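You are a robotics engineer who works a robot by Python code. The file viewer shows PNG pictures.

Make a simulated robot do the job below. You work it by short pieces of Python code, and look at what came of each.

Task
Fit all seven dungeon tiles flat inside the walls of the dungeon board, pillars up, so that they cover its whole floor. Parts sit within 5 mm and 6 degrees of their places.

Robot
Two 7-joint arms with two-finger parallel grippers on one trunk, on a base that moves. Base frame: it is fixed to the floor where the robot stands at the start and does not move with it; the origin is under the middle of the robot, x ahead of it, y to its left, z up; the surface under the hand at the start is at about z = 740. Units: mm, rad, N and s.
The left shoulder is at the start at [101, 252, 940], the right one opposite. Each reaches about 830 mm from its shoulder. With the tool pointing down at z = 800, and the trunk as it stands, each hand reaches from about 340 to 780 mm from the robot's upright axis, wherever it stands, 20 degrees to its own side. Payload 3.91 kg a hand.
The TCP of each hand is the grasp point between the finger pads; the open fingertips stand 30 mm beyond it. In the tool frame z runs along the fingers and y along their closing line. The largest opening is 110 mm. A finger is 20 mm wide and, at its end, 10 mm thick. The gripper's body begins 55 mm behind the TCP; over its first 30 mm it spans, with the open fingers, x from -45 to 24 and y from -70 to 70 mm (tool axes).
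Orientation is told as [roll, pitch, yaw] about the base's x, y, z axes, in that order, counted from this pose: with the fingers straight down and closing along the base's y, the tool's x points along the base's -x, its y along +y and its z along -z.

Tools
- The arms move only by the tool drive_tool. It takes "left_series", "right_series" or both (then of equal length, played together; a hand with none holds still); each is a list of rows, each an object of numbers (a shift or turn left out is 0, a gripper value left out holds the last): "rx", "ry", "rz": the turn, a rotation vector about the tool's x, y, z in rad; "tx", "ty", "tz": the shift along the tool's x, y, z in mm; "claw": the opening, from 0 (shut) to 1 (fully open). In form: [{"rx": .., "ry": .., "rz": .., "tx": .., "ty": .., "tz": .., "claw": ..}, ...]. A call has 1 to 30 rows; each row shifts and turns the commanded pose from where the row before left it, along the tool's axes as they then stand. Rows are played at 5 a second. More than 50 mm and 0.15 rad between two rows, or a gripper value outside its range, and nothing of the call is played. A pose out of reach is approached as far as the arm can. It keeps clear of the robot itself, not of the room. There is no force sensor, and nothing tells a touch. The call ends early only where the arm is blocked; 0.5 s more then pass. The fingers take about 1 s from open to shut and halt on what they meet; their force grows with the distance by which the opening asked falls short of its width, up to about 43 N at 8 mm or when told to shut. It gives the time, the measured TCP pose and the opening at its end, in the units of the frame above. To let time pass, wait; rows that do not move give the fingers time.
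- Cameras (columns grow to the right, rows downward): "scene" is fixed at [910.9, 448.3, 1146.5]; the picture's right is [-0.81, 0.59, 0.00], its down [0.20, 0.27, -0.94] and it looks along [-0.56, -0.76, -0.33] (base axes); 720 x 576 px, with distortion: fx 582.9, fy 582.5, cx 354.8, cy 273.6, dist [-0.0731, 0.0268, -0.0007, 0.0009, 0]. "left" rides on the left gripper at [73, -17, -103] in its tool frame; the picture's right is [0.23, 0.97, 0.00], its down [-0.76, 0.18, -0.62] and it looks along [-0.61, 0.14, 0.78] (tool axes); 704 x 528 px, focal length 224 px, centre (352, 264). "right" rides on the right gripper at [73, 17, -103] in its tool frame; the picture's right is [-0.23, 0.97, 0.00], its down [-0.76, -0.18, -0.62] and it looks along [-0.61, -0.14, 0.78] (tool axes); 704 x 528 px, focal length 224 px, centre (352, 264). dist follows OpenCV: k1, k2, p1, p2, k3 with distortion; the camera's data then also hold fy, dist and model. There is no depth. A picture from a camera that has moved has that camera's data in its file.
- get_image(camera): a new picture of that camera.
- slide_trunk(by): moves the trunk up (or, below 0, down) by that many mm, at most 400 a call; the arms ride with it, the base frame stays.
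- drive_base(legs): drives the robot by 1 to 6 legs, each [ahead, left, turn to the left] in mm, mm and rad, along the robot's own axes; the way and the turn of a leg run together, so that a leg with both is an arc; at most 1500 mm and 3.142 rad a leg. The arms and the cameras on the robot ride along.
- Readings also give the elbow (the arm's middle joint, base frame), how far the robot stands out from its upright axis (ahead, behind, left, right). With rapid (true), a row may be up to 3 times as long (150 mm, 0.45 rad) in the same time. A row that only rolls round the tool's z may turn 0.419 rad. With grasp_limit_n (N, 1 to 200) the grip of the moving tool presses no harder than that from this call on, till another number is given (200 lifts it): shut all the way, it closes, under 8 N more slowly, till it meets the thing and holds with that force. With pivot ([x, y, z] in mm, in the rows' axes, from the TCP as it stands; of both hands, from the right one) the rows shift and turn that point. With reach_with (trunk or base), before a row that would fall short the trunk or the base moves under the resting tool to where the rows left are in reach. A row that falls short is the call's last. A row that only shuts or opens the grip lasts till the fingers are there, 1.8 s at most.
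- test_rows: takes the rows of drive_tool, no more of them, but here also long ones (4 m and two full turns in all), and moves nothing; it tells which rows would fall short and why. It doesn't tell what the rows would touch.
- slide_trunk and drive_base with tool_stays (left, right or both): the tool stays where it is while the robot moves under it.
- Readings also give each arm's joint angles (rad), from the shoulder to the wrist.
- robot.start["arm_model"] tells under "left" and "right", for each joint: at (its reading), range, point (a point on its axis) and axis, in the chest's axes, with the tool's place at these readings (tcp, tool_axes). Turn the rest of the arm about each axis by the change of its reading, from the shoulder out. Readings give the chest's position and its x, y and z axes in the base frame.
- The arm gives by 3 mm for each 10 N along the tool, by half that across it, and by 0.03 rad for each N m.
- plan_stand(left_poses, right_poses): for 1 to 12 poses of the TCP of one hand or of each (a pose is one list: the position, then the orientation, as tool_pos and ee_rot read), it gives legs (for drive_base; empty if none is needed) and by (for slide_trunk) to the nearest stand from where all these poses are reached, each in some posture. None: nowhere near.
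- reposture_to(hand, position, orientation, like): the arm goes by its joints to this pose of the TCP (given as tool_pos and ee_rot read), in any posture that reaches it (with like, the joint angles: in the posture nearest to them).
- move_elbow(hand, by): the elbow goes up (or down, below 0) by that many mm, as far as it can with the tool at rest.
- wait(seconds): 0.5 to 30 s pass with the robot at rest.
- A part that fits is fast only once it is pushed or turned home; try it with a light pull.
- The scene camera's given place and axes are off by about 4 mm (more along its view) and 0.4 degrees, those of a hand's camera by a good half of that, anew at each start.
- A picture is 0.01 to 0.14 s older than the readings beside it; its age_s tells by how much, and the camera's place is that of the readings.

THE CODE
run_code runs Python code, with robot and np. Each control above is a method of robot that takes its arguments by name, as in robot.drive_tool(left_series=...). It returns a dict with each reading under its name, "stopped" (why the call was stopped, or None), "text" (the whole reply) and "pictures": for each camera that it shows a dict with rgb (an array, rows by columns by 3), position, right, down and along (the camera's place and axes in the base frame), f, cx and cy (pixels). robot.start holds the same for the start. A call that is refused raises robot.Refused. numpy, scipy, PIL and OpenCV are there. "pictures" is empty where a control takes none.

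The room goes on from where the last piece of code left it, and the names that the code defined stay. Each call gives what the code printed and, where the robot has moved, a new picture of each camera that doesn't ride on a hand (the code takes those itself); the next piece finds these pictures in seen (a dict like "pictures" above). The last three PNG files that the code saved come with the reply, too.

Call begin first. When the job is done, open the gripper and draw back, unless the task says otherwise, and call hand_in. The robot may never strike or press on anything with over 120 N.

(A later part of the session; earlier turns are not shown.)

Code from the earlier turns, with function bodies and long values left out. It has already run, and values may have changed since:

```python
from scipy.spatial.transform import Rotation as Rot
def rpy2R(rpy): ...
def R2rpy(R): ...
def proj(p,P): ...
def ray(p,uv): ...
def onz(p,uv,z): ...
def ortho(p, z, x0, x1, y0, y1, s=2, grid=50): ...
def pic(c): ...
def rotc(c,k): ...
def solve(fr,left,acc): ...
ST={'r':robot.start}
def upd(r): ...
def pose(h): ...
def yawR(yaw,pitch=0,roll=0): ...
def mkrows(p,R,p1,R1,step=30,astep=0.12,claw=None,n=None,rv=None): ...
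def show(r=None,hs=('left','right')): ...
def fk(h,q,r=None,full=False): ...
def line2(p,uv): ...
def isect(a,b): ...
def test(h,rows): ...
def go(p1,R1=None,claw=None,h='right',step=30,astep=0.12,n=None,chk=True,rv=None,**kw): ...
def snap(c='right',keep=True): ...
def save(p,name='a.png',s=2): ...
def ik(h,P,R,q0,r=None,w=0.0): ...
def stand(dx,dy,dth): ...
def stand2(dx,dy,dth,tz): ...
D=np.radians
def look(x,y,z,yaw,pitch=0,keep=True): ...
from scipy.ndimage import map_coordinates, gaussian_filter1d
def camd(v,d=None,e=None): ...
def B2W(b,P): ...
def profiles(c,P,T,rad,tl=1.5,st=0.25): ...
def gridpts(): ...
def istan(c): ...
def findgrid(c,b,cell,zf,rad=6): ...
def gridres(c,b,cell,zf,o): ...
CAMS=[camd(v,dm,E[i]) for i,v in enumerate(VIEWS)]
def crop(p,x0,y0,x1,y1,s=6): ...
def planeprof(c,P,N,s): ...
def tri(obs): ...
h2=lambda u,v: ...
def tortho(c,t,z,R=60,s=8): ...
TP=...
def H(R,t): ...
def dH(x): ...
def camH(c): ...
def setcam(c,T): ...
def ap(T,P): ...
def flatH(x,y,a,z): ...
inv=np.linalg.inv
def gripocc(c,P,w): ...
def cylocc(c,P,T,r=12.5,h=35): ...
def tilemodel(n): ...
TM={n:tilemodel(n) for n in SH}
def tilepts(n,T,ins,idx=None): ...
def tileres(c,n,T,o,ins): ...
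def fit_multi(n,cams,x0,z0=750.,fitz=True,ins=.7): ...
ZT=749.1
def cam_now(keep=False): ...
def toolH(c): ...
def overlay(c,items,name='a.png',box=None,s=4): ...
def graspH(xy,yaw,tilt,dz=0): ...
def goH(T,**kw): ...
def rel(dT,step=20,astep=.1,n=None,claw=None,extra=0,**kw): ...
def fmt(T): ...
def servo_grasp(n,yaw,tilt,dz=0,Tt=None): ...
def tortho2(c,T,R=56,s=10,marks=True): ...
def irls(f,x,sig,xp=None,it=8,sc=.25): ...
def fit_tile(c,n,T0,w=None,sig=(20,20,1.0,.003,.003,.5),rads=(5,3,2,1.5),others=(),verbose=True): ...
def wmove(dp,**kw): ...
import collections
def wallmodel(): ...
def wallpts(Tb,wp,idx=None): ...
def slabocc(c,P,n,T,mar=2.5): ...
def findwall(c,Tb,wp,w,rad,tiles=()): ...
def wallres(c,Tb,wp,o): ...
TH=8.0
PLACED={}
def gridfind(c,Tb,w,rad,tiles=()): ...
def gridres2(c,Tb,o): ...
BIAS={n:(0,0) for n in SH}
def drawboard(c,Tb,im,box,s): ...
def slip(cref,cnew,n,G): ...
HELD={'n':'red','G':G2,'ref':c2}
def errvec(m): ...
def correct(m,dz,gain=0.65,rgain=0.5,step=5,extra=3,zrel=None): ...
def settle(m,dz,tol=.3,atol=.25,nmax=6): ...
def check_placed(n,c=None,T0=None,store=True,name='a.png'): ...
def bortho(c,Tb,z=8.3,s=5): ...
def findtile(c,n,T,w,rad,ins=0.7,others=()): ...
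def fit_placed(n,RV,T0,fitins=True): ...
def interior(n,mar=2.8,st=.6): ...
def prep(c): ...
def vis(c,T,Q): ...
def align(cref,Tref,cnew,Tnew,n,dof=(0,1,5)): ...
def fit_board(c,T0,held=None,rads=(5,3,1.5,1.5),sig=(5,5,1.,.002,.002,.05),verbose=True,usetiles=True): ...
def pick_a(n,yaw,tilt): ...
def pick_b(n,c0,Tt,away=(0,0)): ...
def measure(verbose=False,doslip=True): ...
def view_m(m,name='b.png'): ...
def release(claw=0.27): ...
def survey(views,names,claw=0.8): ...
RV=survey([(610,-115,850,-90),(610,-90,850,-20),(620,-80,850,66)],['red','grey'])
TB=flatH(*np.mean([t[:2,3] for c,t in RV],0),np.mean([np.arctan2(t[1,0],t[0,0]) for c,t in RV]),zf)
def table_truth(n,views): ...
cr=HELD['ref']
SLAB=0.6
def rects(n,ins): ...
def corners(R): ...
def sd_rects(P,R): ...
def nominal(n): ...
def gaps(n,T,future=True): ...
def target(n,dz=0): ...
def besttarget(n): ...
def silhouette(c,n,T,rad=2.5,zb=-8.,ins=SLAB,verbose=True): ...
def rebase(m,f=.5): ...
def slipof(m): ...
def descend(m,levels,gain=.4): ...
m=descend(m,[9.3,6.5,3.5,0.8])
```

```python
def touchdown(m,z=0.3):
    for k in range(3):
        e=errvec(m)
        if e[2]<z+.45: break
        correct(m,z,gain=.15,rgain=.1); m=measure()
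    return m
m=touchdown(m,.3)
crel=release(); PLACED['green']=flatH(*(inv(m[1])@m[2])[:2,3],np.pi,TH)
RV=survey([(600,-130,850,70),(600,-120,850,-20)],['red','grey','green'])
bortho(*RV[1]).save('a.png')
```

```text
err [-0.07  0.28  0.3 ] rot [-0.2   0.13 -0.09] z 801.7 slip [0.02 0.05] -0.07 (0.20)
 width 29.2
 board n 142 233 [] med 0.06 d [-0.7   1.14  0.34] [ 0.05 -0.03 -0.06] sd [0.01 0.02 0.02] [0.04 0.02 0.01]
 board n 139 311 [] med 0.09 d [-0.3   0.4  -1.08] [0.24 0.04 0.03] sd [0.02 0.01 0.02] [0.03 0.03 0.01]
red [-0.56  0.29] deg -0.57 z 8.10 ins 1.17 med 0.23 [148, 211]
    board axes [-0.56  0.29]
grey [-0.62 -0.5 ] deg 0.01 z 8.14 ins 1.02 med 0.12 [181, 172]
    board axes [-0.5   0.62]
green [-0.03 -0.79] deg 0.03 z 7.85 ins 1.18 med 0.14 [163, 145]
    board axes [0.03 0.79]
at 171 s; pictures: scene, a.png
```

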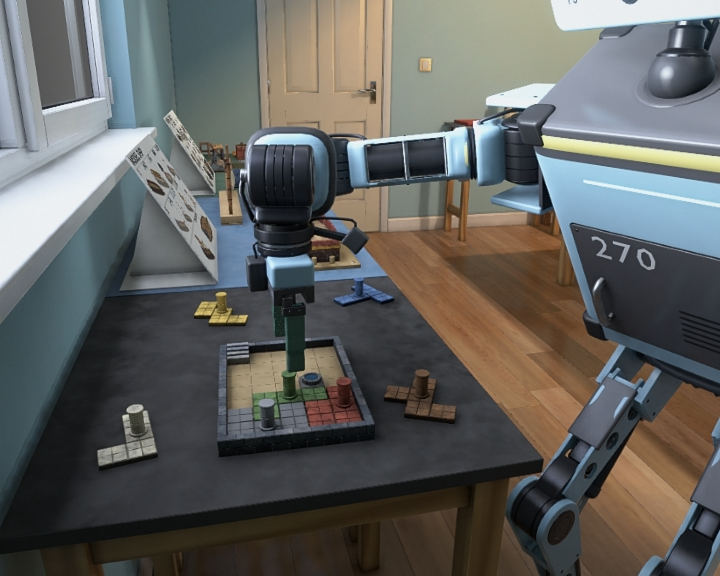

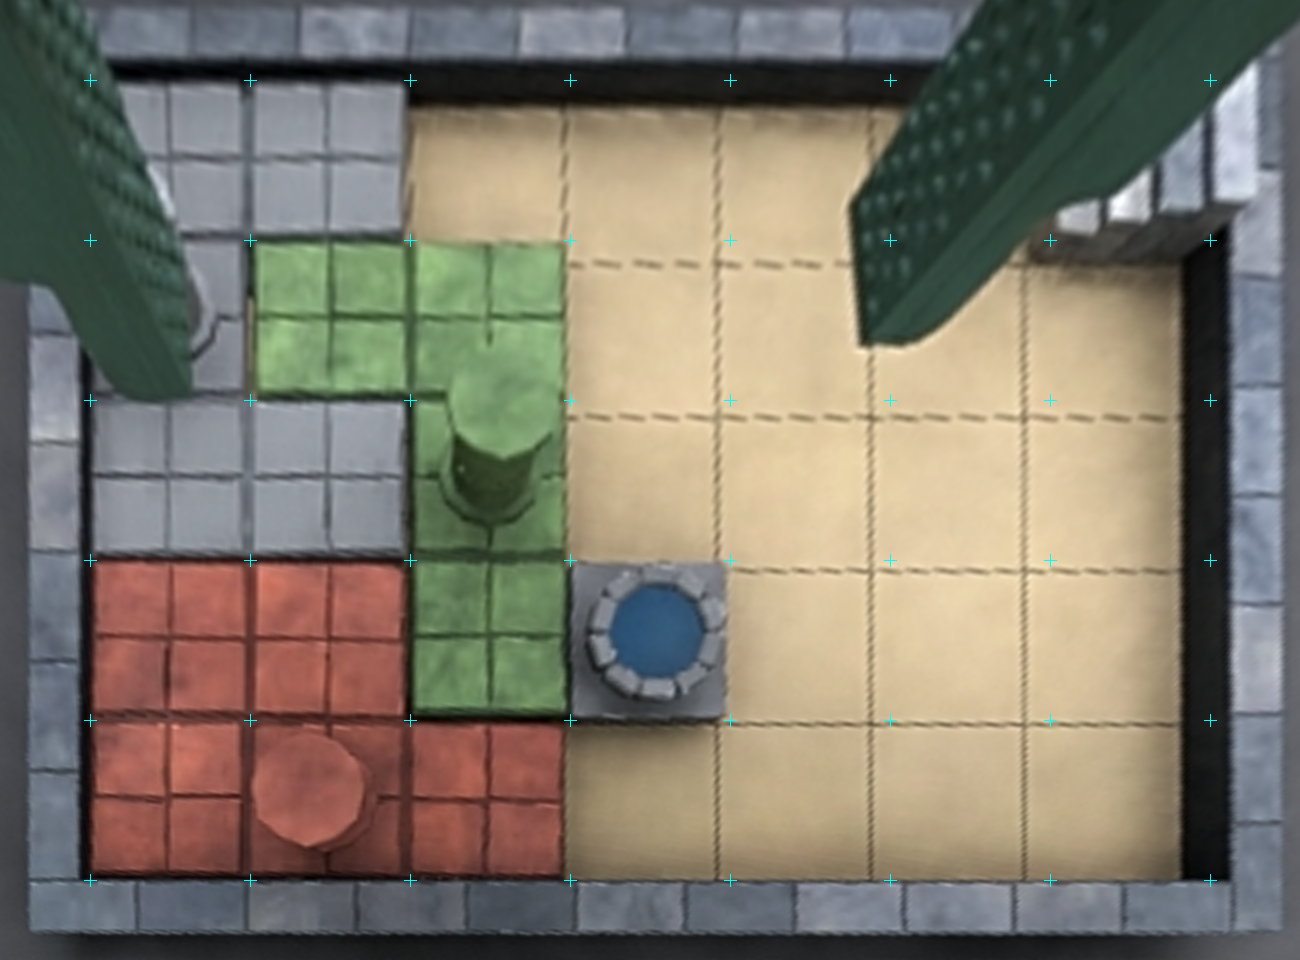

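```python
x,Ex,obs=fit_multi('blue',[CAMS[11]],[304,-371,D(-90)],z0=ZT,fitz=False,ins=.8); TP['blue']=list(x[:3])
overlay(CAMS[11],[('blue',flatH(*TP['blue'],ZT))],'b.png',s=5)
Tg=graspH(TP['blue'],-90,0,0); q,e,mg=ik('right',Tg[:3,3],Tg[:3,:3],ST['r']['right_joint angles']); print(q.round(2),e,fk('right',q,None,True)[2][3])
go([450,-300,865],yawR(D(-50)),claw=0.42)
r=goH(graspH(TP['blue'],-90,0,60),claw=0.42); show(hs=['right'])
c=cam_now(); save(c,'a.png')
```

```text
blue [ 303.44 -372.42] ang -89.68 z 749.1 ins 0.41 [114] med 0.089
[ 1.63  2.06 -1.45  2.39  1.48 -1.16  1.94] 6.812173907168074e-13 [  31.03619484 -444.91814713 1106.66222586]
right [302.9, -373.7, 851.8] [0.006, 0.004, -1.566] w 45.7 q [1.871, 2.107, -1.389, 2.409, 1.62, -1.415, 1.874] el [5.1, -433.9, 1086.4]
t 174.6 stopped None chest [125.3, 115.7, 1050.6] base [59.8, 114.9, -0.001]
at 175 s; pictures: scene, b.png, a.png
```

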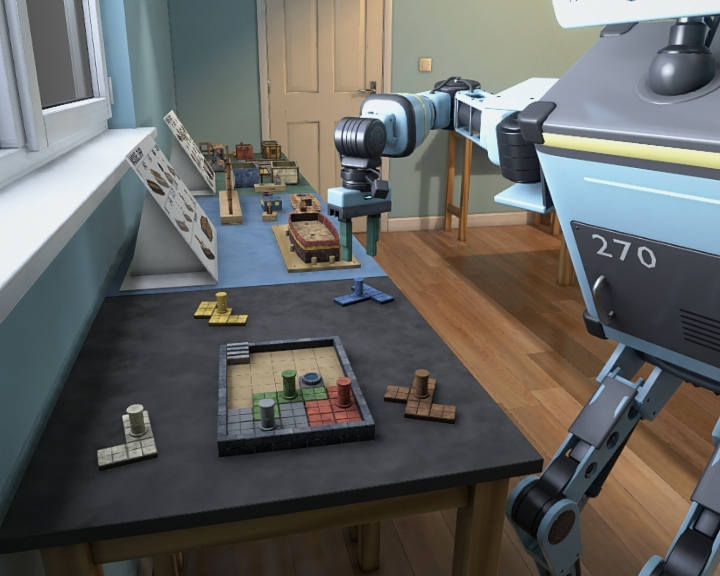

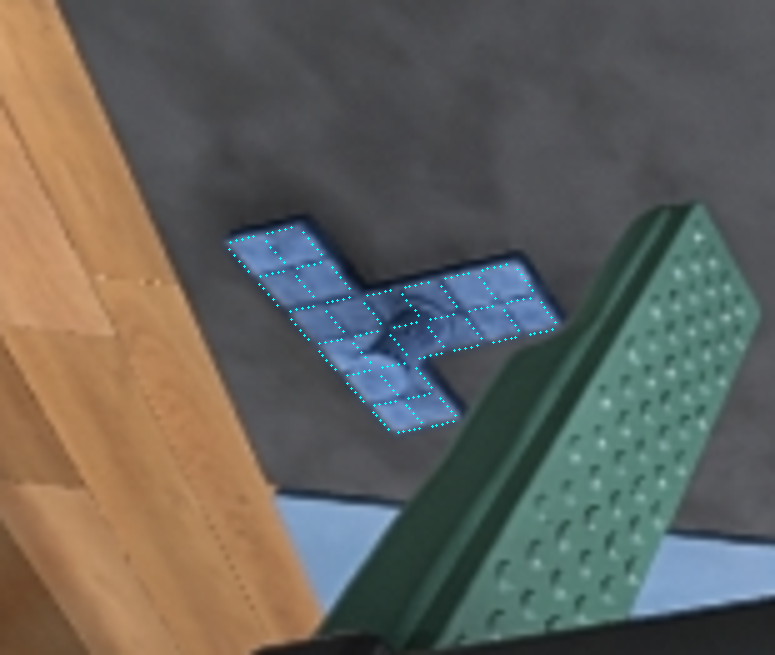

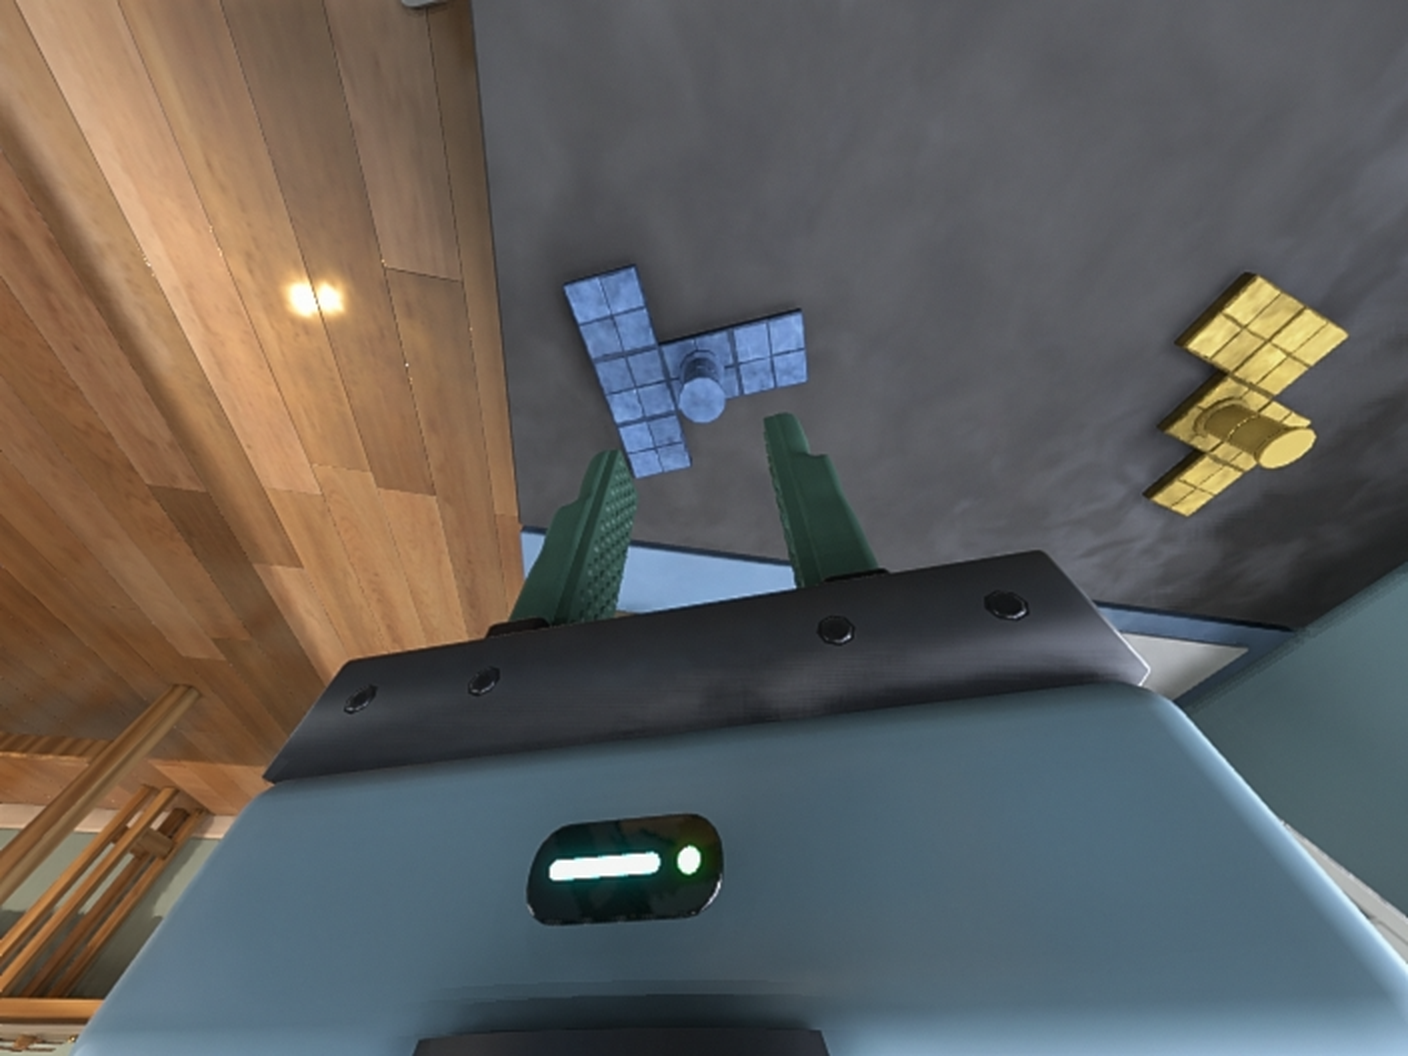

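```python
c0,Tt=pick_a('blue',-90,0)
d=inv(toolH(c0))@graspH(Tt[:2,3],-90,0,Tt[2,3]-ZT)
if np.linalg.norm(d[:3,3])<1.5:
    pick_b('blue',c0,Tt,away=(20,10))
    silhouette(HELD['ref'],'blue',toolH(HELD['ref'])@HELD['G'])
```

```text
fit blue n 194 med 0.17 d [-2.    2.63 -0.42] [ 0.04 -0.01  0.15] sd [0.08 0.05 0.2 ] [0.15 0.15 0.07]
 move [ 1.55  2.59 41.69][-0.45 -0.04 -0.16]
 fit blue n 132 med 0.19 d [-0.77 -0.89  0.02] [ 0.04 -0.01  0.02] sd [0.08 0.06 0.17] [0.15 0.14 0.1 ]
 move [ 0.25 -0.85 -0.65][-0.13  0.25 -0.2 ]
 fit blue n 135 med 0.23 d [-0.61 -1.68 -0.09] [ 0.06  0.04 -0.21] sd [0.09 0.07 0.2 ] [0.16 0.15 0.1 ]
 move [0.43 0.09 0.25][-0.13  0.17 -0.22]
right [305.1, -370.9, 790.8] [-0.001, -0.005, -1.575] w 45.7 q [1.805, 2.04, -1.564, 2.393, 1.447, -1.25, 1.948] el [24.8, -448.5, 1078.4]
t 177.0 stopped None chest [124.1, 116.2, 1050.0] base [59.8, 114.8, -0.002]
width 18.0
 fit blue n 133 med 0.21 d [-1.01 -0.59 -0.79] [ 0.03 -0.02  0.23] sd [0.09 0.08 0.19] [0.11 0.11 0.1 ]
 slip [-0.  0.] deg 0.00 rms 0.12 5008
 fit blue n 134 med 0.23 d [ 0.1  -0.12 -0.11] [ 0.04 -0.   -0.12] sd [0.09 0.08 0.19] [0.15 0.16 0.11]
G [ 0.73  0.18 42.1 ][  -0.25 -179.72    0.17]  vs first [ 0.1  -0.11 -0.11][ 0.04 -0.   -0.11]
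   side (-1, 0) -16.0 n 14 span 57 off -0.56 turn -0.12 deg rms 0.09 tan 0.37
at 181 s; pictures: scene, a.png
```

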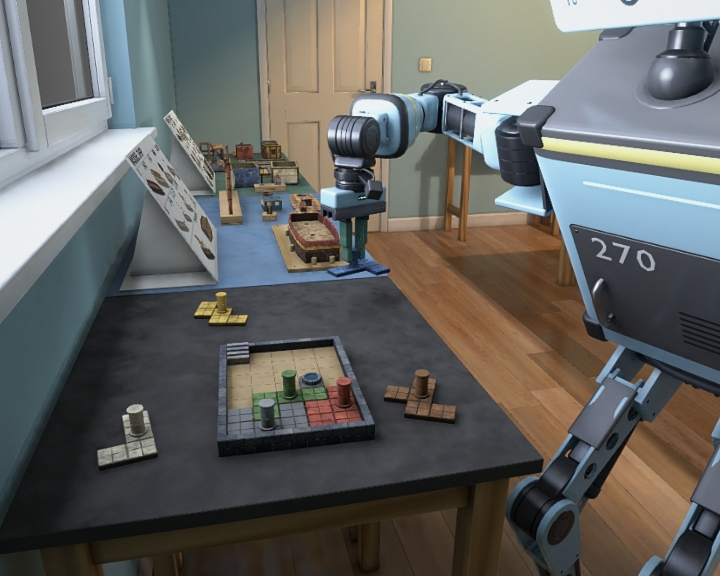

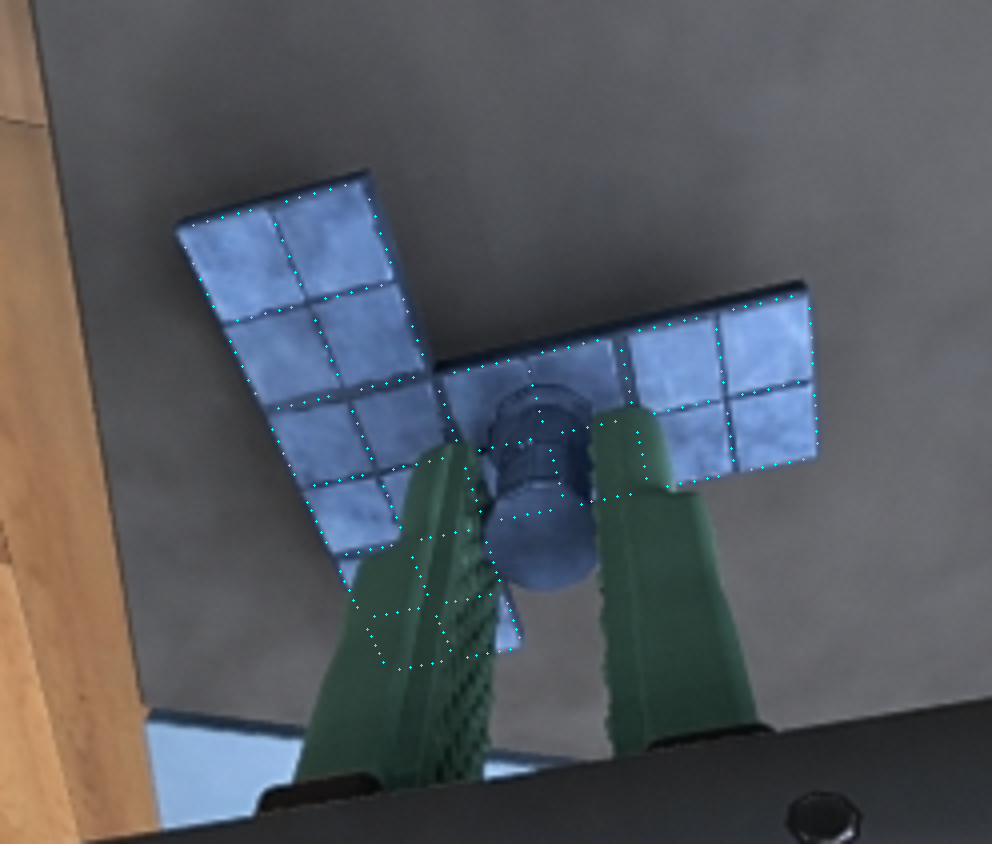

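```python
HELD['G'][1,3]=0.06
besttarget('blue')
go([470,-290,865],yawR(D(-10)))
r=goH(TB@target('blue',55)@inv(HELD['G'])); show(hs=['right'])
m=measure(True); rebase(m); m=measure(); correct(m,26,step=12); m=measure()
def down(m,dz,extra=3):
    c,Tb,Tt,Gn=m; return rel(H(np.eye(3),toolH(c)[:3,:3].T@Tb[:3,2]*-dz),step=3,extra=extra)
for k in range(6):
    down(m,1.5); m=measure(); print('       chest',ST['r']['chest position'])
view_m(m)
```

```text
blue bias [0.09 0.26] deg -0.14 min gap 0.70
right [615.9, -161.5, 855.3] [0.002, -0.011, 1.142] w 18.0 q [1.972, 0.831, -1.29, 1.667, 1.463, -1.714, -0.332] el [383.7, -363.4, 1003.3]
t 186.7 stopped None chest [123.1, 115.9, 1048.9] base [59.8, 114.8, -0.002]
 board n 140 130 [189, 30, 35] med 0.06 d [ 0.5  -1.26 -1.12] [ 0.01 -0.08  0.02] sd [0.01 0.02 0.05] [0.05 0.03 0.01]
  err [-0.34  0.7  54.65] rot [ 0.18 -0.27  0.13] z 855.3 slip [-0.14 -0.51] 0.00 (0.50)
  err [-0.41  0.45 54.65] rot [ 0.18 -0.26  0.12] z 855.3 slip [-0.  0.] -0.00 (0.05)
  err [ 0.36  0.03 26.14] rot [ 0.19  0.16 -0.01] z 826.2 slip [-0.01  0.01] -0.00 (0.18)
  err [ 0.33 -0.03 25.03] rot [0.21 0.15 0.  ] z 825.8 slip [-0.01  0.02] 0.01 (0.19)
       chest [123.2, 116.0, 1048.7]
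  err [ 0.32 -0.06 23.76] rot [0.2  0.15 0.01] z 824.7 slip [-0.    0.02] 0.02 (0.18)
       chest [123.2, 116.0, 1048.7]
  err [ 0.27 -0.04 21.9 ] rot [ 0.18  0.15 -0.01] z 822.8 slip [-0.01  0.02] -0.00 (0.19)
       chest [123.2, 115.9, 1048.7]
  err [ 0.23 -0.08 20.71] rot [ 0.14  0.14 -0.  ] z 822.0 slip [-0.    0.02] 0.00 (0.17)
       chest [123.2, 116.0, 1048.7]
  err [ 0.22 -0.08 19.47] rot [ 0.13  0.14 -0.  ] z 819.5 slip [-0.01  0.02] 0.00 (0.19)
       chest [123.2, 115.9, 1048.7]
  err [ 0.21 -0.05 18.15] rot [ 0.15  0.13 -0.01] z 818.9 slip [-0.01  0.02] -0.00 (0.20)
       chest [123.2, 115.9, 1048.7]
at 193 s; pictures: scene, b.png
```

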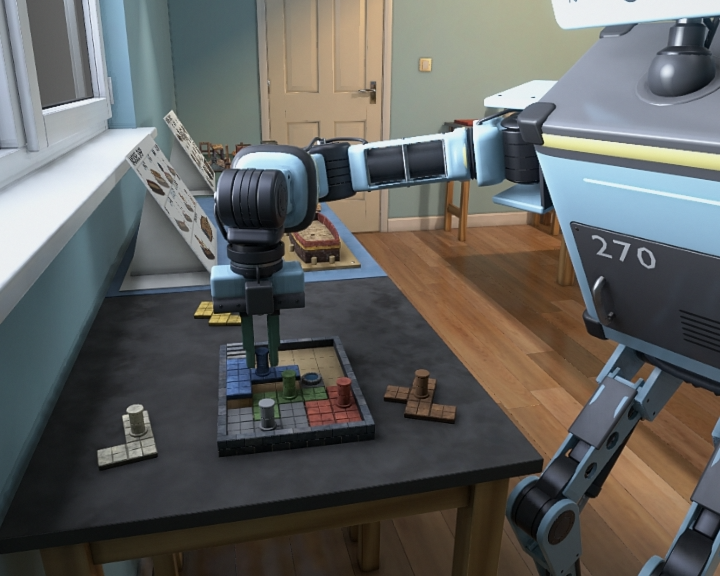

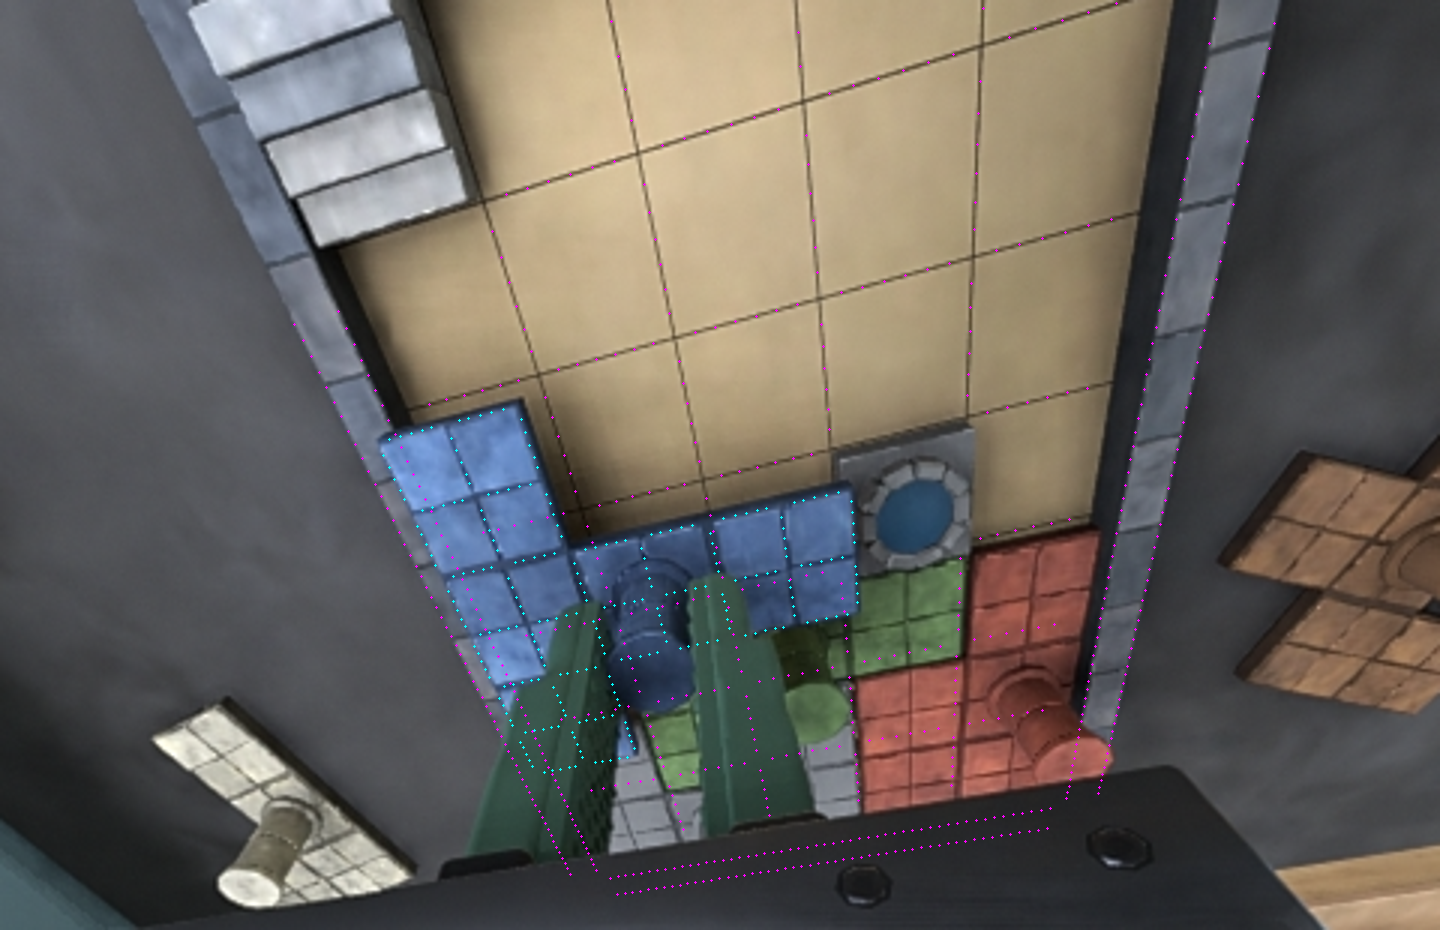

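```python
def errb(m):
    c,Tb,Tt,Gn=m; n=HELD['n']; return (inv(Tb)@Tt)[:3,3]-target(n)[:3,3]
def nudge(m,du,dv,dz,dang=0,extra=3):
    c,Tb,Tt,Gn=m; T1=Tt.copy(); T1[:3,3]+=Tb[:3,:3]@[du,dv,-dz]; T1=T1@flatH(0,0,dang,0)
    return rel(inv(toolH(c))@T1@inv(Gn),step=3,extra=extra)
def trim(m,tol=.25,atol=.2,zmin=14.5,ztop=24,nmax=14,gain=.45):
    for k in range(nmax):
        e=errb(m); a=errvec(m)[5]
        if abs(e[:2]).max()<tol and abs(np.degrees(a))<atol and k>0: return m,True
        if abs(e[:2]).max()<tol and abs(np.degrees(a))<atol: down(m,.7); m=measure(); continue
        if e[2]<zmin+.8:
            down(m,-(ztop-e[2]),extra=1); m=measure(); down(m,2); m=measure(); continue
        nudge(m,-e[0]*gain*(abs(e[0])>.12),-e[1]*gain*(abs(e[1])>.12),.8,-a*gain*(abs(a)>.002)); m=measure()
    return m,False
def lower(m,levels):
    for z in levels:
        down(m,errb(m)[2]-z); m=measure(); e=errb(m)
        if e[2]-z>1.0 or slipof(m)[0]>.45 or slipof(m)[1]>.4: print('CHECK at',z); return m,False
    return m,True
BIAS['blue']=(0.05,0.42)
m,ok=trim(m,tol=.22); print(ok)
if ok: m,ok=lower(m,[11,8.8,7,4,1.2,.3]); view_m(m)
```

```text
err [ 0.23 -0.2  16.79] rot [ 0.21  0.14 -0.  ] z 818.2 slip [-0.01  0.02] -0.00 (0.20)
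  err [ 0.2  -0.21 16.61] rot [ 0.14  0.14 -0.01] z 817.9 slip [-0.    0.02] -0.01 (0.18)
True
  err [ 0.23 -0.2  10.61] rot [0.13 0.16 0.01] z 811.4 slip [0.   0.03] 0.00 (0.20)
  err [ 0.23 -0.18  8.35] rot [ 0.15  0.17 -0.02] z 809.7 slip [0.   0.03] -0.01 (0.20)
  err [-0.82 -0.02  7.1 ] rot [ 0.13  0.15 -0.01] z 807.6 slip [0.   0.03] -0.01 (0.20)
  err [-0.27 -0.12  4.68] rot [ 0.16  0.16 -0.02] z 805.4 slip [0.01 0.03] -0.02 (0.19)
  err [-0.31 -0.09  0.9 ] rot [ 0.15  0.15 -0.02] z 802.7 slip [0.02 0.04] -0.02 (0.21)
  err [-0.35 -0.12  0.65] rot [ 0.15  0.16 -0.02] z 802.4 slip [0.02 0.04] -0.03 (0.21)
at 201 s; pictures: scene, b.png
```

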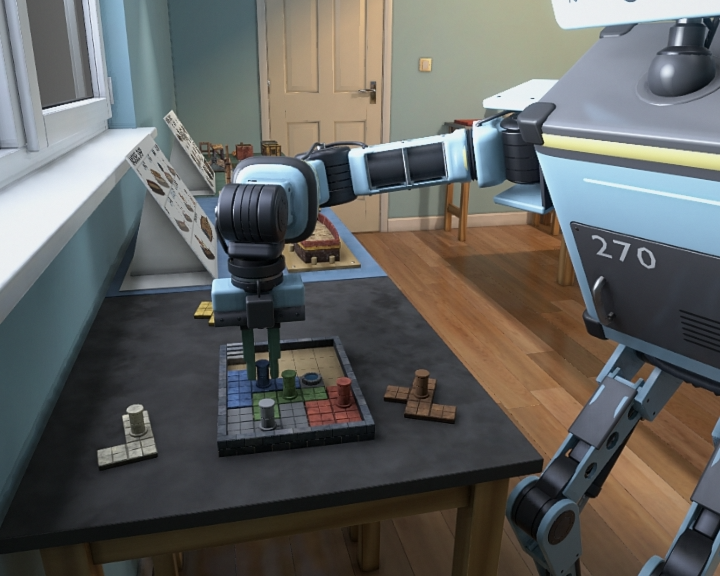

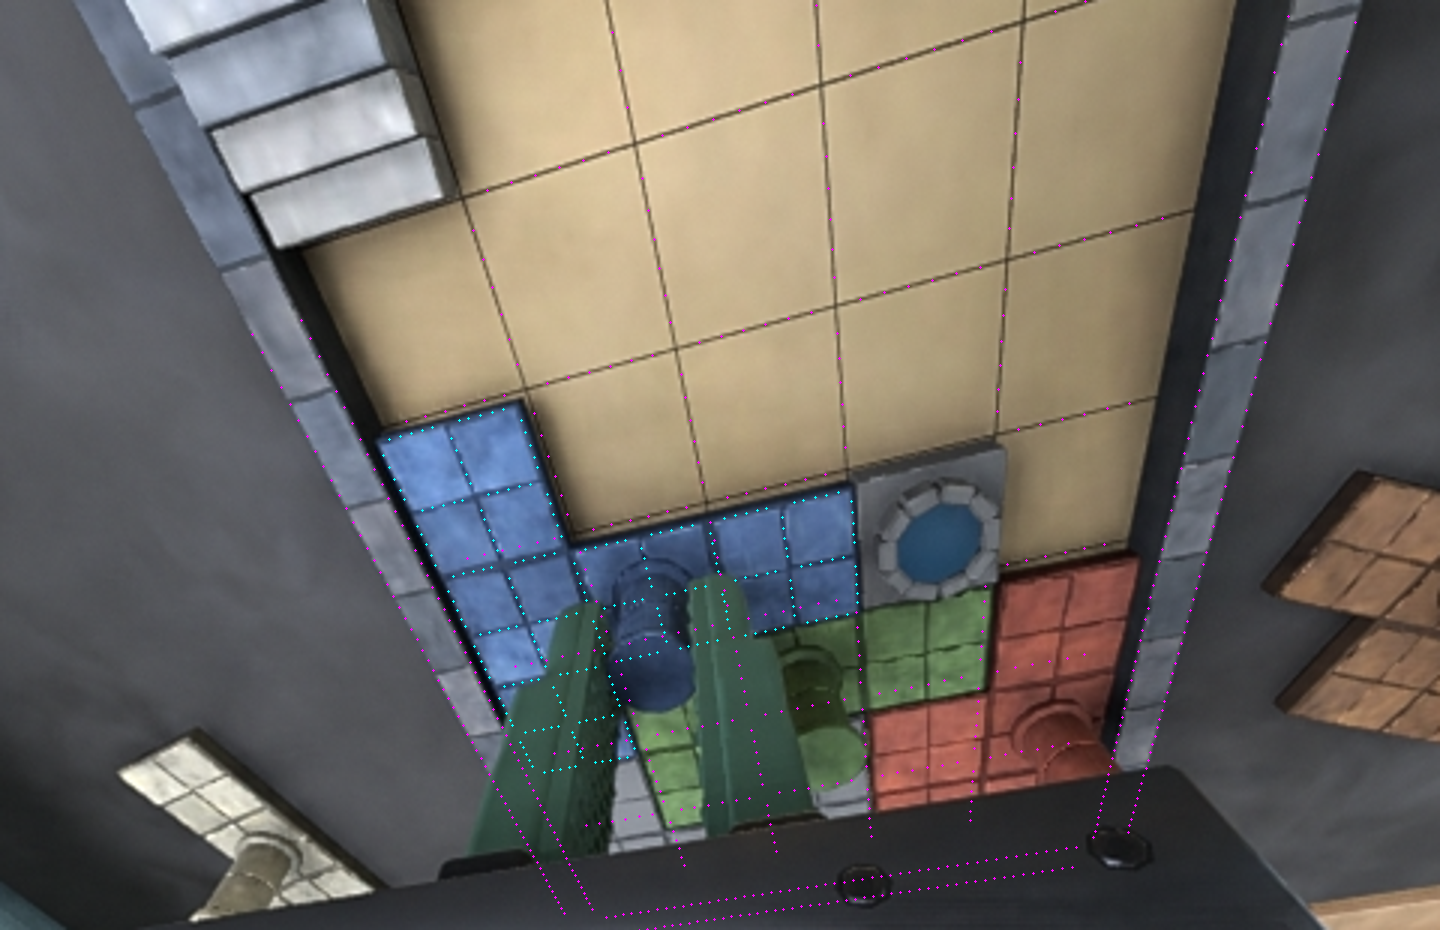

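```python
down(m,.5); m=measure()
def finish(m,views):
    n=HELD['n']; crel=release(); Tr=inv(m[1])@m[2]; PLACED[n]=flatH(Tr[0,3],Tr[1,3],np.arctan2(Tr[1,0],Tr[0,0]),TH)
    print('expected',(Tr[:2,3]-nominal(n)[:2,3]).round(2))
    RV=survey(views,list(PLACED)); return RV
RV=finish(m,[(600,-165,850,70),(600,-150,850,-20)])
bortho(*RV[1]).save('b.png')
# brown: turn needed
print(np.degrees(np.arctan2(TB[1,0],TB[0,0]))+90-np.degrees(TP['brown'][2]))
r=goH(graspH(TP['brown'],0,0,62),claw=0.42)
if r: c0,Tt=pick_a('brown',0,0)
```

```text
err [-0.32 -0.09  0.19] rot [ 0.12  0.17 -0.03] z 800.4 slip [0.02 0.03] -0.03 (0.22)
 width 29.9
expected [-0.27  0.33]
 board n 113 170 [] med 0.07 d [ 0.32  0.67 -0.37] [ 0.01 -0.03 -0.04] sd [0.02 0.03 0.04] [0.06 0.04 0.01]
 board n 111 289 [] med 0.08 d [0.26 0.27 0.47] [0.14 0.03 0.  ] sd [0.03 0.02 0.02] [0.03 0.03 0.02]
red [-0.56  0.33] deg -0.51 z 7.93 ins 1.12 med 0.23 [69, 204]
    board axes [-0.56  0.33]
grey [-0.7  -0.42] deg -0.06 z 8.20 ins 1.10 med 0.12 [149, 134]
    board axes [-0.42  0.7 ]
green [-0.05 -0.77] deg 0.06 z 7.83 ins 1.23 med 0.15 [126, 135]
    board axes [0.05 0.77]
blue [ 0.04 -0.35] deg -0.20 z 7.74 ins 1.06 med 0.14 [219, 178]
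    board axes [-0.04  0.35]
25.0030766140818
 fit brown n 151 med 0.18 d [ 0.95  1.37 -1.07] [0.   0.08 0.05] sd [0.08 0.07 0.25] [0.17 0.15 0.09]
 move [-1.28 -0.43 42.12][ 0.16  0.   -0.09]
 fit brown n 105 med 0.33 d [-1.07  1.4   1.04] [ 0.01  0.05 -0.21] sd [0.14 0.12 0.34] [0.17 0.16 0.15]
 move [-0.72  0.21  0.46][ 0.15  0.03 -0.14]
 fit brown n 105 med 0.29 d [0.2  0.27 0.34] [ 0.    0.03 -0.18] sd [0.12 0.1  0.3 ] [0.17 0.16 0.14]
 move [0.8  0.04 0.33][ 0.08  0.08 -0.15]
right [453.1, -33.3, 791.4] [0.002, -0.002, -0.004] w 46.9 q [1.815, 0.728, -1.393, 2.244, 1.335, -1.682, 1.482] el [395.8, -337.2, 955.4]
t 214.6 stopped None chest [124.3, 116.0, 1048.8] base [59.8, 114.8, -0.002]
at 215 s; pictures: scene, b.png, a.png
```

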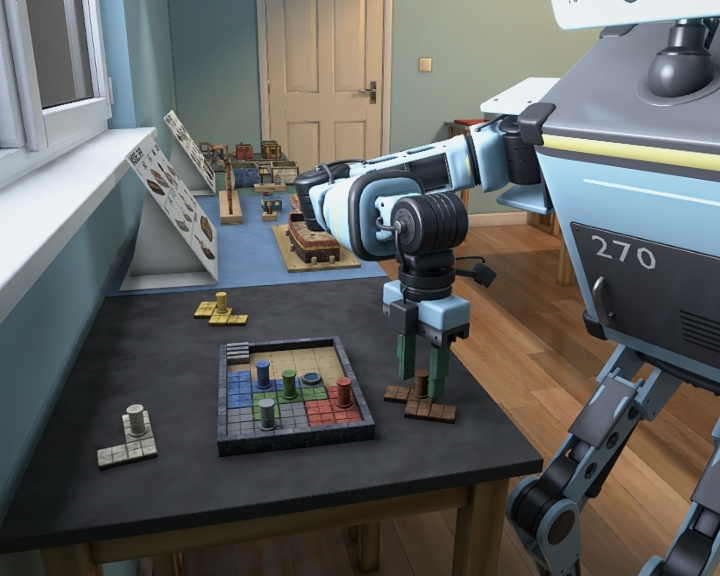

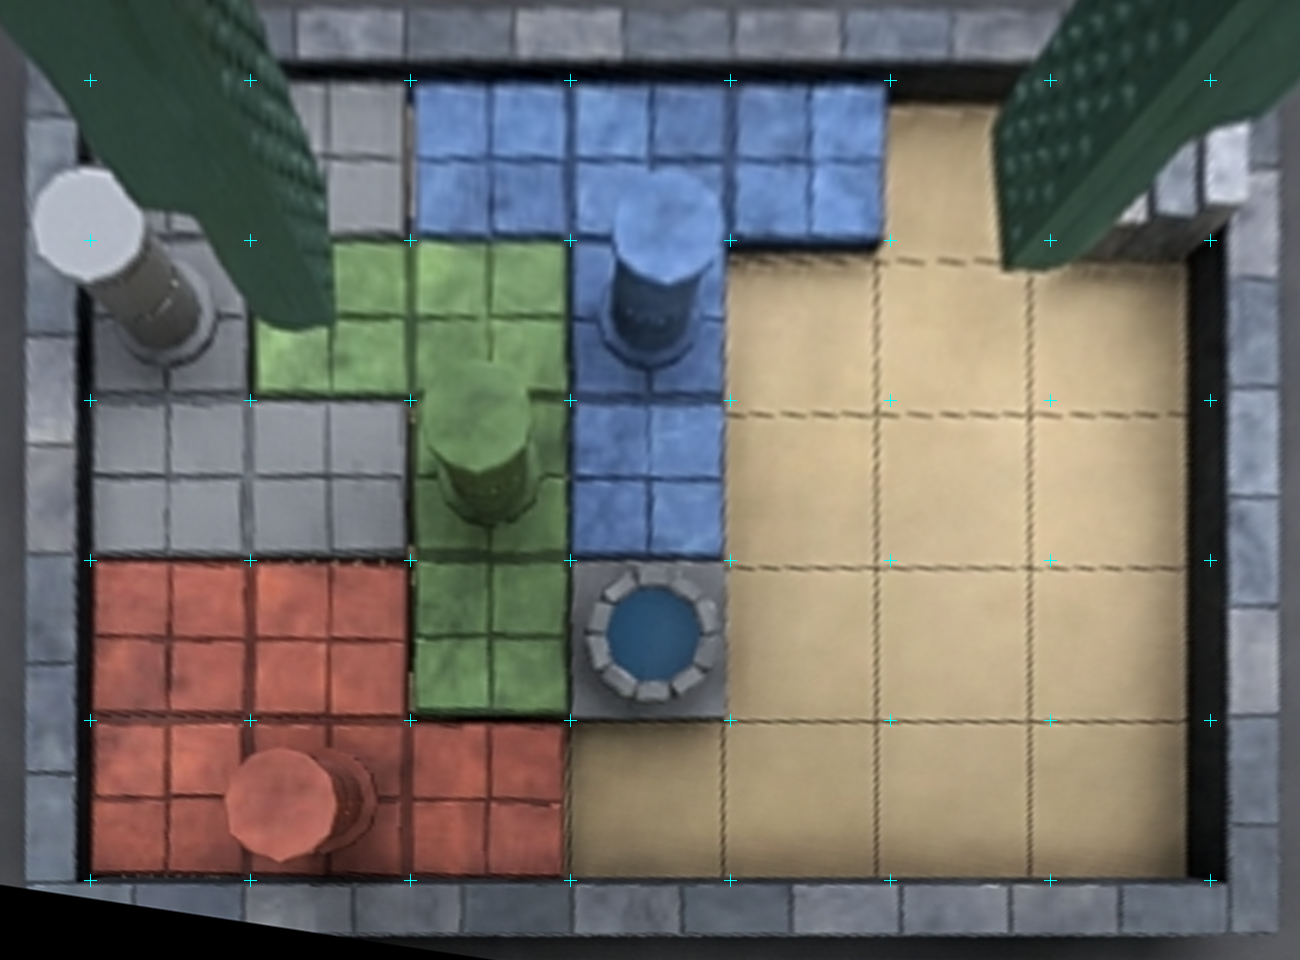

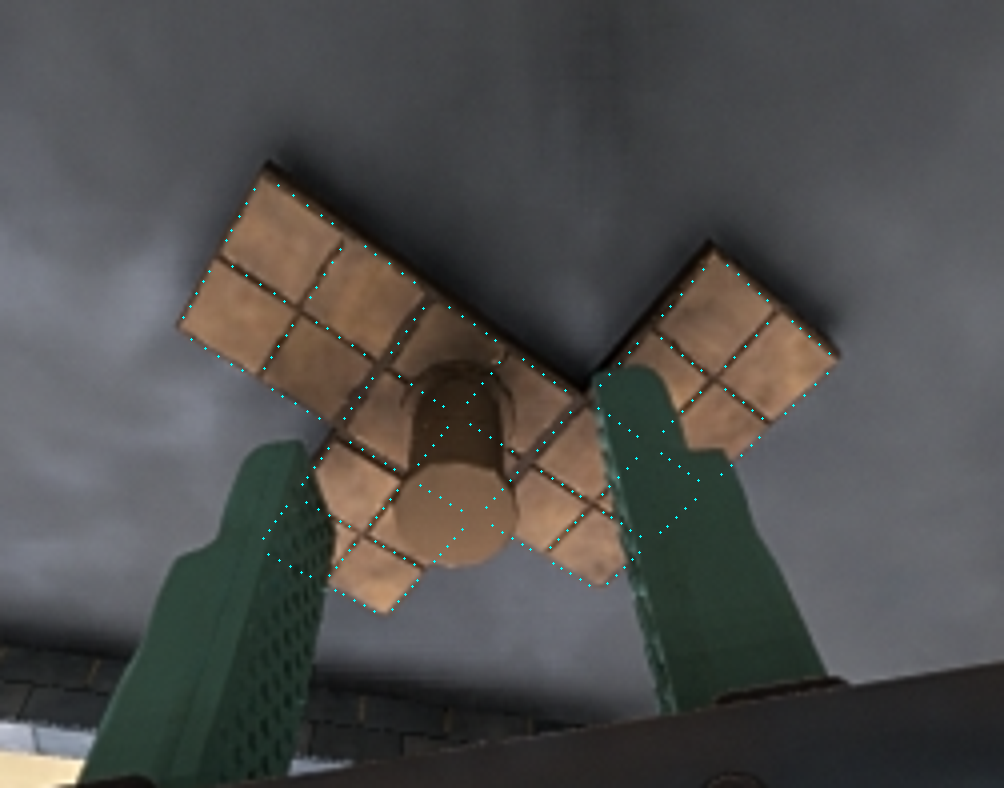

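```python
c0,Tt=pick_a('brown',-49.4,0)
d=inv(toolH(c0))@graspH(Tt[:2,3],-49.4,0,Tt[2,3]-ZT)
if np.linalg.norm(d[:3,3])<1.5:
    pick_b('brown',c0,Tt)
    silhouette(HELD['ref'],'brown',toolH(HELD['ref'])@HELD['G'])
```

```text
fit brown n 169 med 0.21 d [-0.04 -0.06 -0.07] [-0.02  0.07 -0.2 ] sd [0.1  0.06 0.28] [0.16 0.16 0.09]
 move [-0.27  0.94 41.63][-0.15 -0.07 -0.01]
 fit brown n 118 med 0.34 d [-0.67  0.86  0.07] [-0.03  0.03 -0.18] sd [0.16 0.09 0.4 ] [0.17 0.17 0.13]
 move [ 0.14 -0.33 -0.25][-0.15 -0.18  0.14]
 fit brown n 117 med 0.31 d [-0.58  0.82  0.17] [-0.05  0.04 -0.18] sd [0.15 0.08 0.38] [0.17 0.17 0.12]
 move [-0.1  -0.34 -0.1 ][-0.11 -0.2   0.18]
right [451.9, -33.3, 790.6] [-0.004, 0.001, -0.859] w 46.9 q [1.759, 0.716, -1.337, 2.243, 1.319, -1.728, 2.328] el [390.2, -335.8, 938.8]
t 218.4 stopped None chest [124.3, 116.0, 1049.0] base [59.8, 114.8, -0.002]
width 17.8
 fit brown n 108 med 0.29 d [ 0.18  0.5  -0.03] [ 0.   -0.01  0.26] sd [0.14 0.09 0.32] [0.11 0.11 0.13]
 slip [-0.01  0.  ] deg -0.02 rms 0.14 4997
 fit brown n 110 med 0.24 d [-0.09 -0.15  0.02] [ 0.03  0.02 -0.08] sd [0.12 0.08 0.27] [0.16 0.16 0.12]
G [-0.26  0.2  42.1 ][ -0.54 179.82  -0.24]  vs first [-0.09 -0.15  0.02][ 0.03  0.02 -0.1 ]
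   side (-1, 0) -16.0 n 15 span 52 off -0.27 turn 0.03 deg rms 0.10 tan 0.37
at 223 s; pictures: scene, a.png
```

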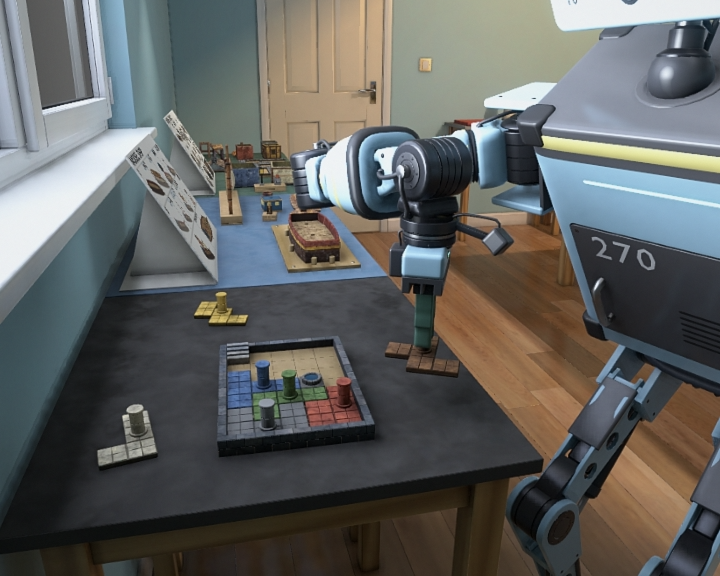

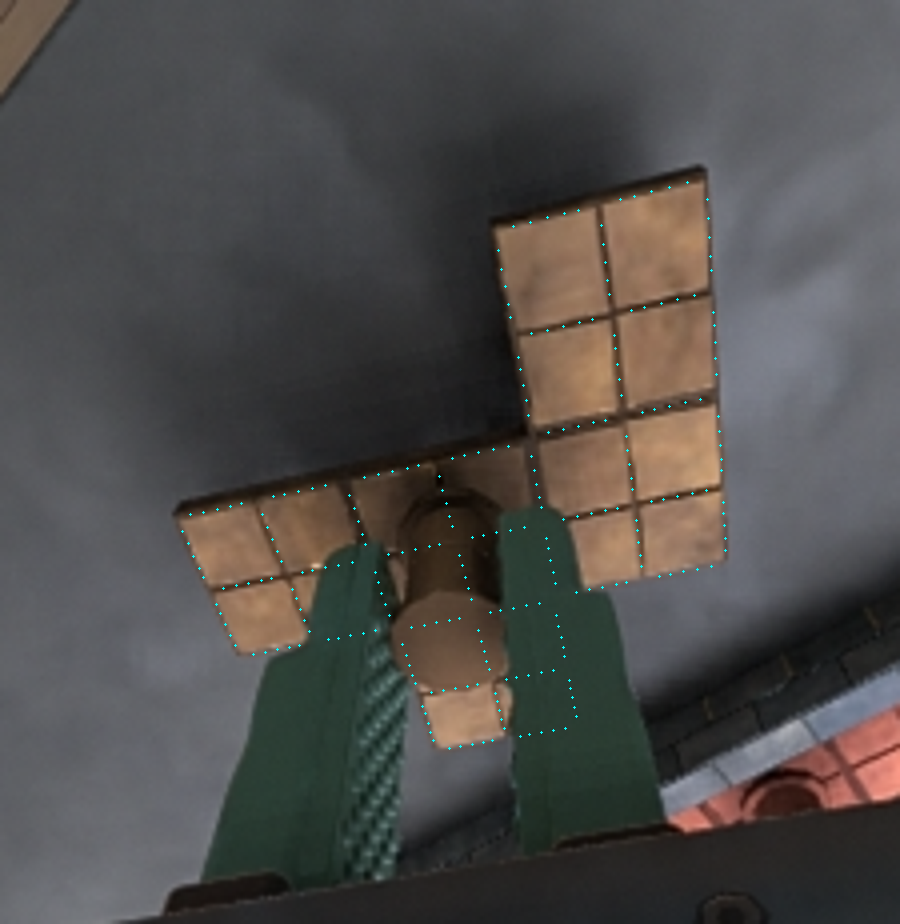

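```python
HELD['G'][1,3]=0.03
besttarget('brown')
r=goH(TB@target('brown',56)@inv(HELD['G'])); show(hs=['right'])
m=measure(True); rebase(m); m=measure(); correct(m,41,step=10,gain=.9,rgain=.7); m=measure()
m,ok=trim(m,tol=.25,zmin=30,ztop=42); print(ok)
if ok: m,ok=lower(m,[25,20,15.5]); 
view_m(m)
```

```text
brown bias [0.   0.01] deg -0.04 min gap 1.06
right [588.7, -220.3, 858.1] [-0.004, -0.004, -0.422] w 17.8 q [1.944, 0.997, -1.267, 1.752, 1.477, -1.717, 1.154] el [340.1, -400.7, 1007.8]
t 224.7 stopped None chest [124.4, 114.5, 1051.8] base [59.8, 114.9, -0.002]
 board n 86 229 [122, 198, 157, 112] med 0.07 d [-0.05  0.05 -0.55] [-0.01  0.03  0.04] sd [0.02 0.01 0.02] [0.03 0.02 0.01]
  err [ 0.43  0.86 57.42] rot [-0.13 -0.27 -0.05] z 858.1 slip [-0.03 -0.07] 0.01 (0.31)
  err [ 0.4   0.88 57.42] rot [-0.13 -0.27 -0.06] z 858.1 slip [-0. -0.] -0.00 (0.05)
  err [-0.73 -0.18 41.28] rot [-0.04  0.22 -0.06] z 841.6 slip [-0. -0.] 0.01 (0.11)
  err [-0.73 -0.15 41.01] rot [-0.04  0.23 -0.06] z 841.3 slip [-0.01 -0.  ] 0.01 (0.11)
  err [ 0.31 -0.33 39.46] rot [-0.05  0.23 -0.06] z 841.2 slip [-0.01 -0.  ] 0.01 (0.12)
  err [-0.23  0.44 39.22] rot [-0.03  0.19 -0.04] z 839.8 slip [-0.01 -0.  ] 0.01 (0.11)
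  err [-0.17  0.46 37.86] rot [-0.05  0.22 -0.06] z 838.2 slip [-0.01 -0.  ] 0.01 (0.15)
  err [-0.37 -0.5  37.58] rot [-0.04  0.23 -0.06] z 837.2 slip [-0.01 -0.  ] 0.01 (0.13)
  err [-0.32 -0.46 36.07] rot [-0.06  0.24 -0.06] z 837.1 slip [-0. -0.] 0.01 (0.12)
  err [ 0.9   0.37 35.87] rot [-0.06  0.22 -0.07] z 836.4 slip [-0.01 -0.  ] 0.01 (0.13)
  err [-0.12  0.58 35.54] rot [-0.04  0.25 -0.05] z 835.6 slip [-0.01 -0.  ] 0.01 (0.12)
  err [-0.29 -0.43 34.29] rot [-0.05  0.22 -0.06] z 834.7 slip [-0.01 -0.  ] 0.01 (0.15)
  err [-0.08  0.25 33.98] rot [-0.05  0.23 -0.06] z 834.4 slip [-0.01 -0.  ] 0.01 (0.13)
True
  err [-0.16 -0.32 24.08] rot [-0.04  0.22 -0.05] z 825.1 slip [-0.01 -0.01] 0.01 (0.15)
  err [ 0.07  0.23 20.29] rot [-0.07  0.24 -0.05] z 821.7 slip [-0.01 -0.01] 0.02 (0.16)
  err [ 0.31  0.32 15.43] rot [-0.09  0.22 -0.06] z 816.2 slip [-0.01 -0.01] 0.02 (0.18)
at 239 s; pictures: scene, b.png
```

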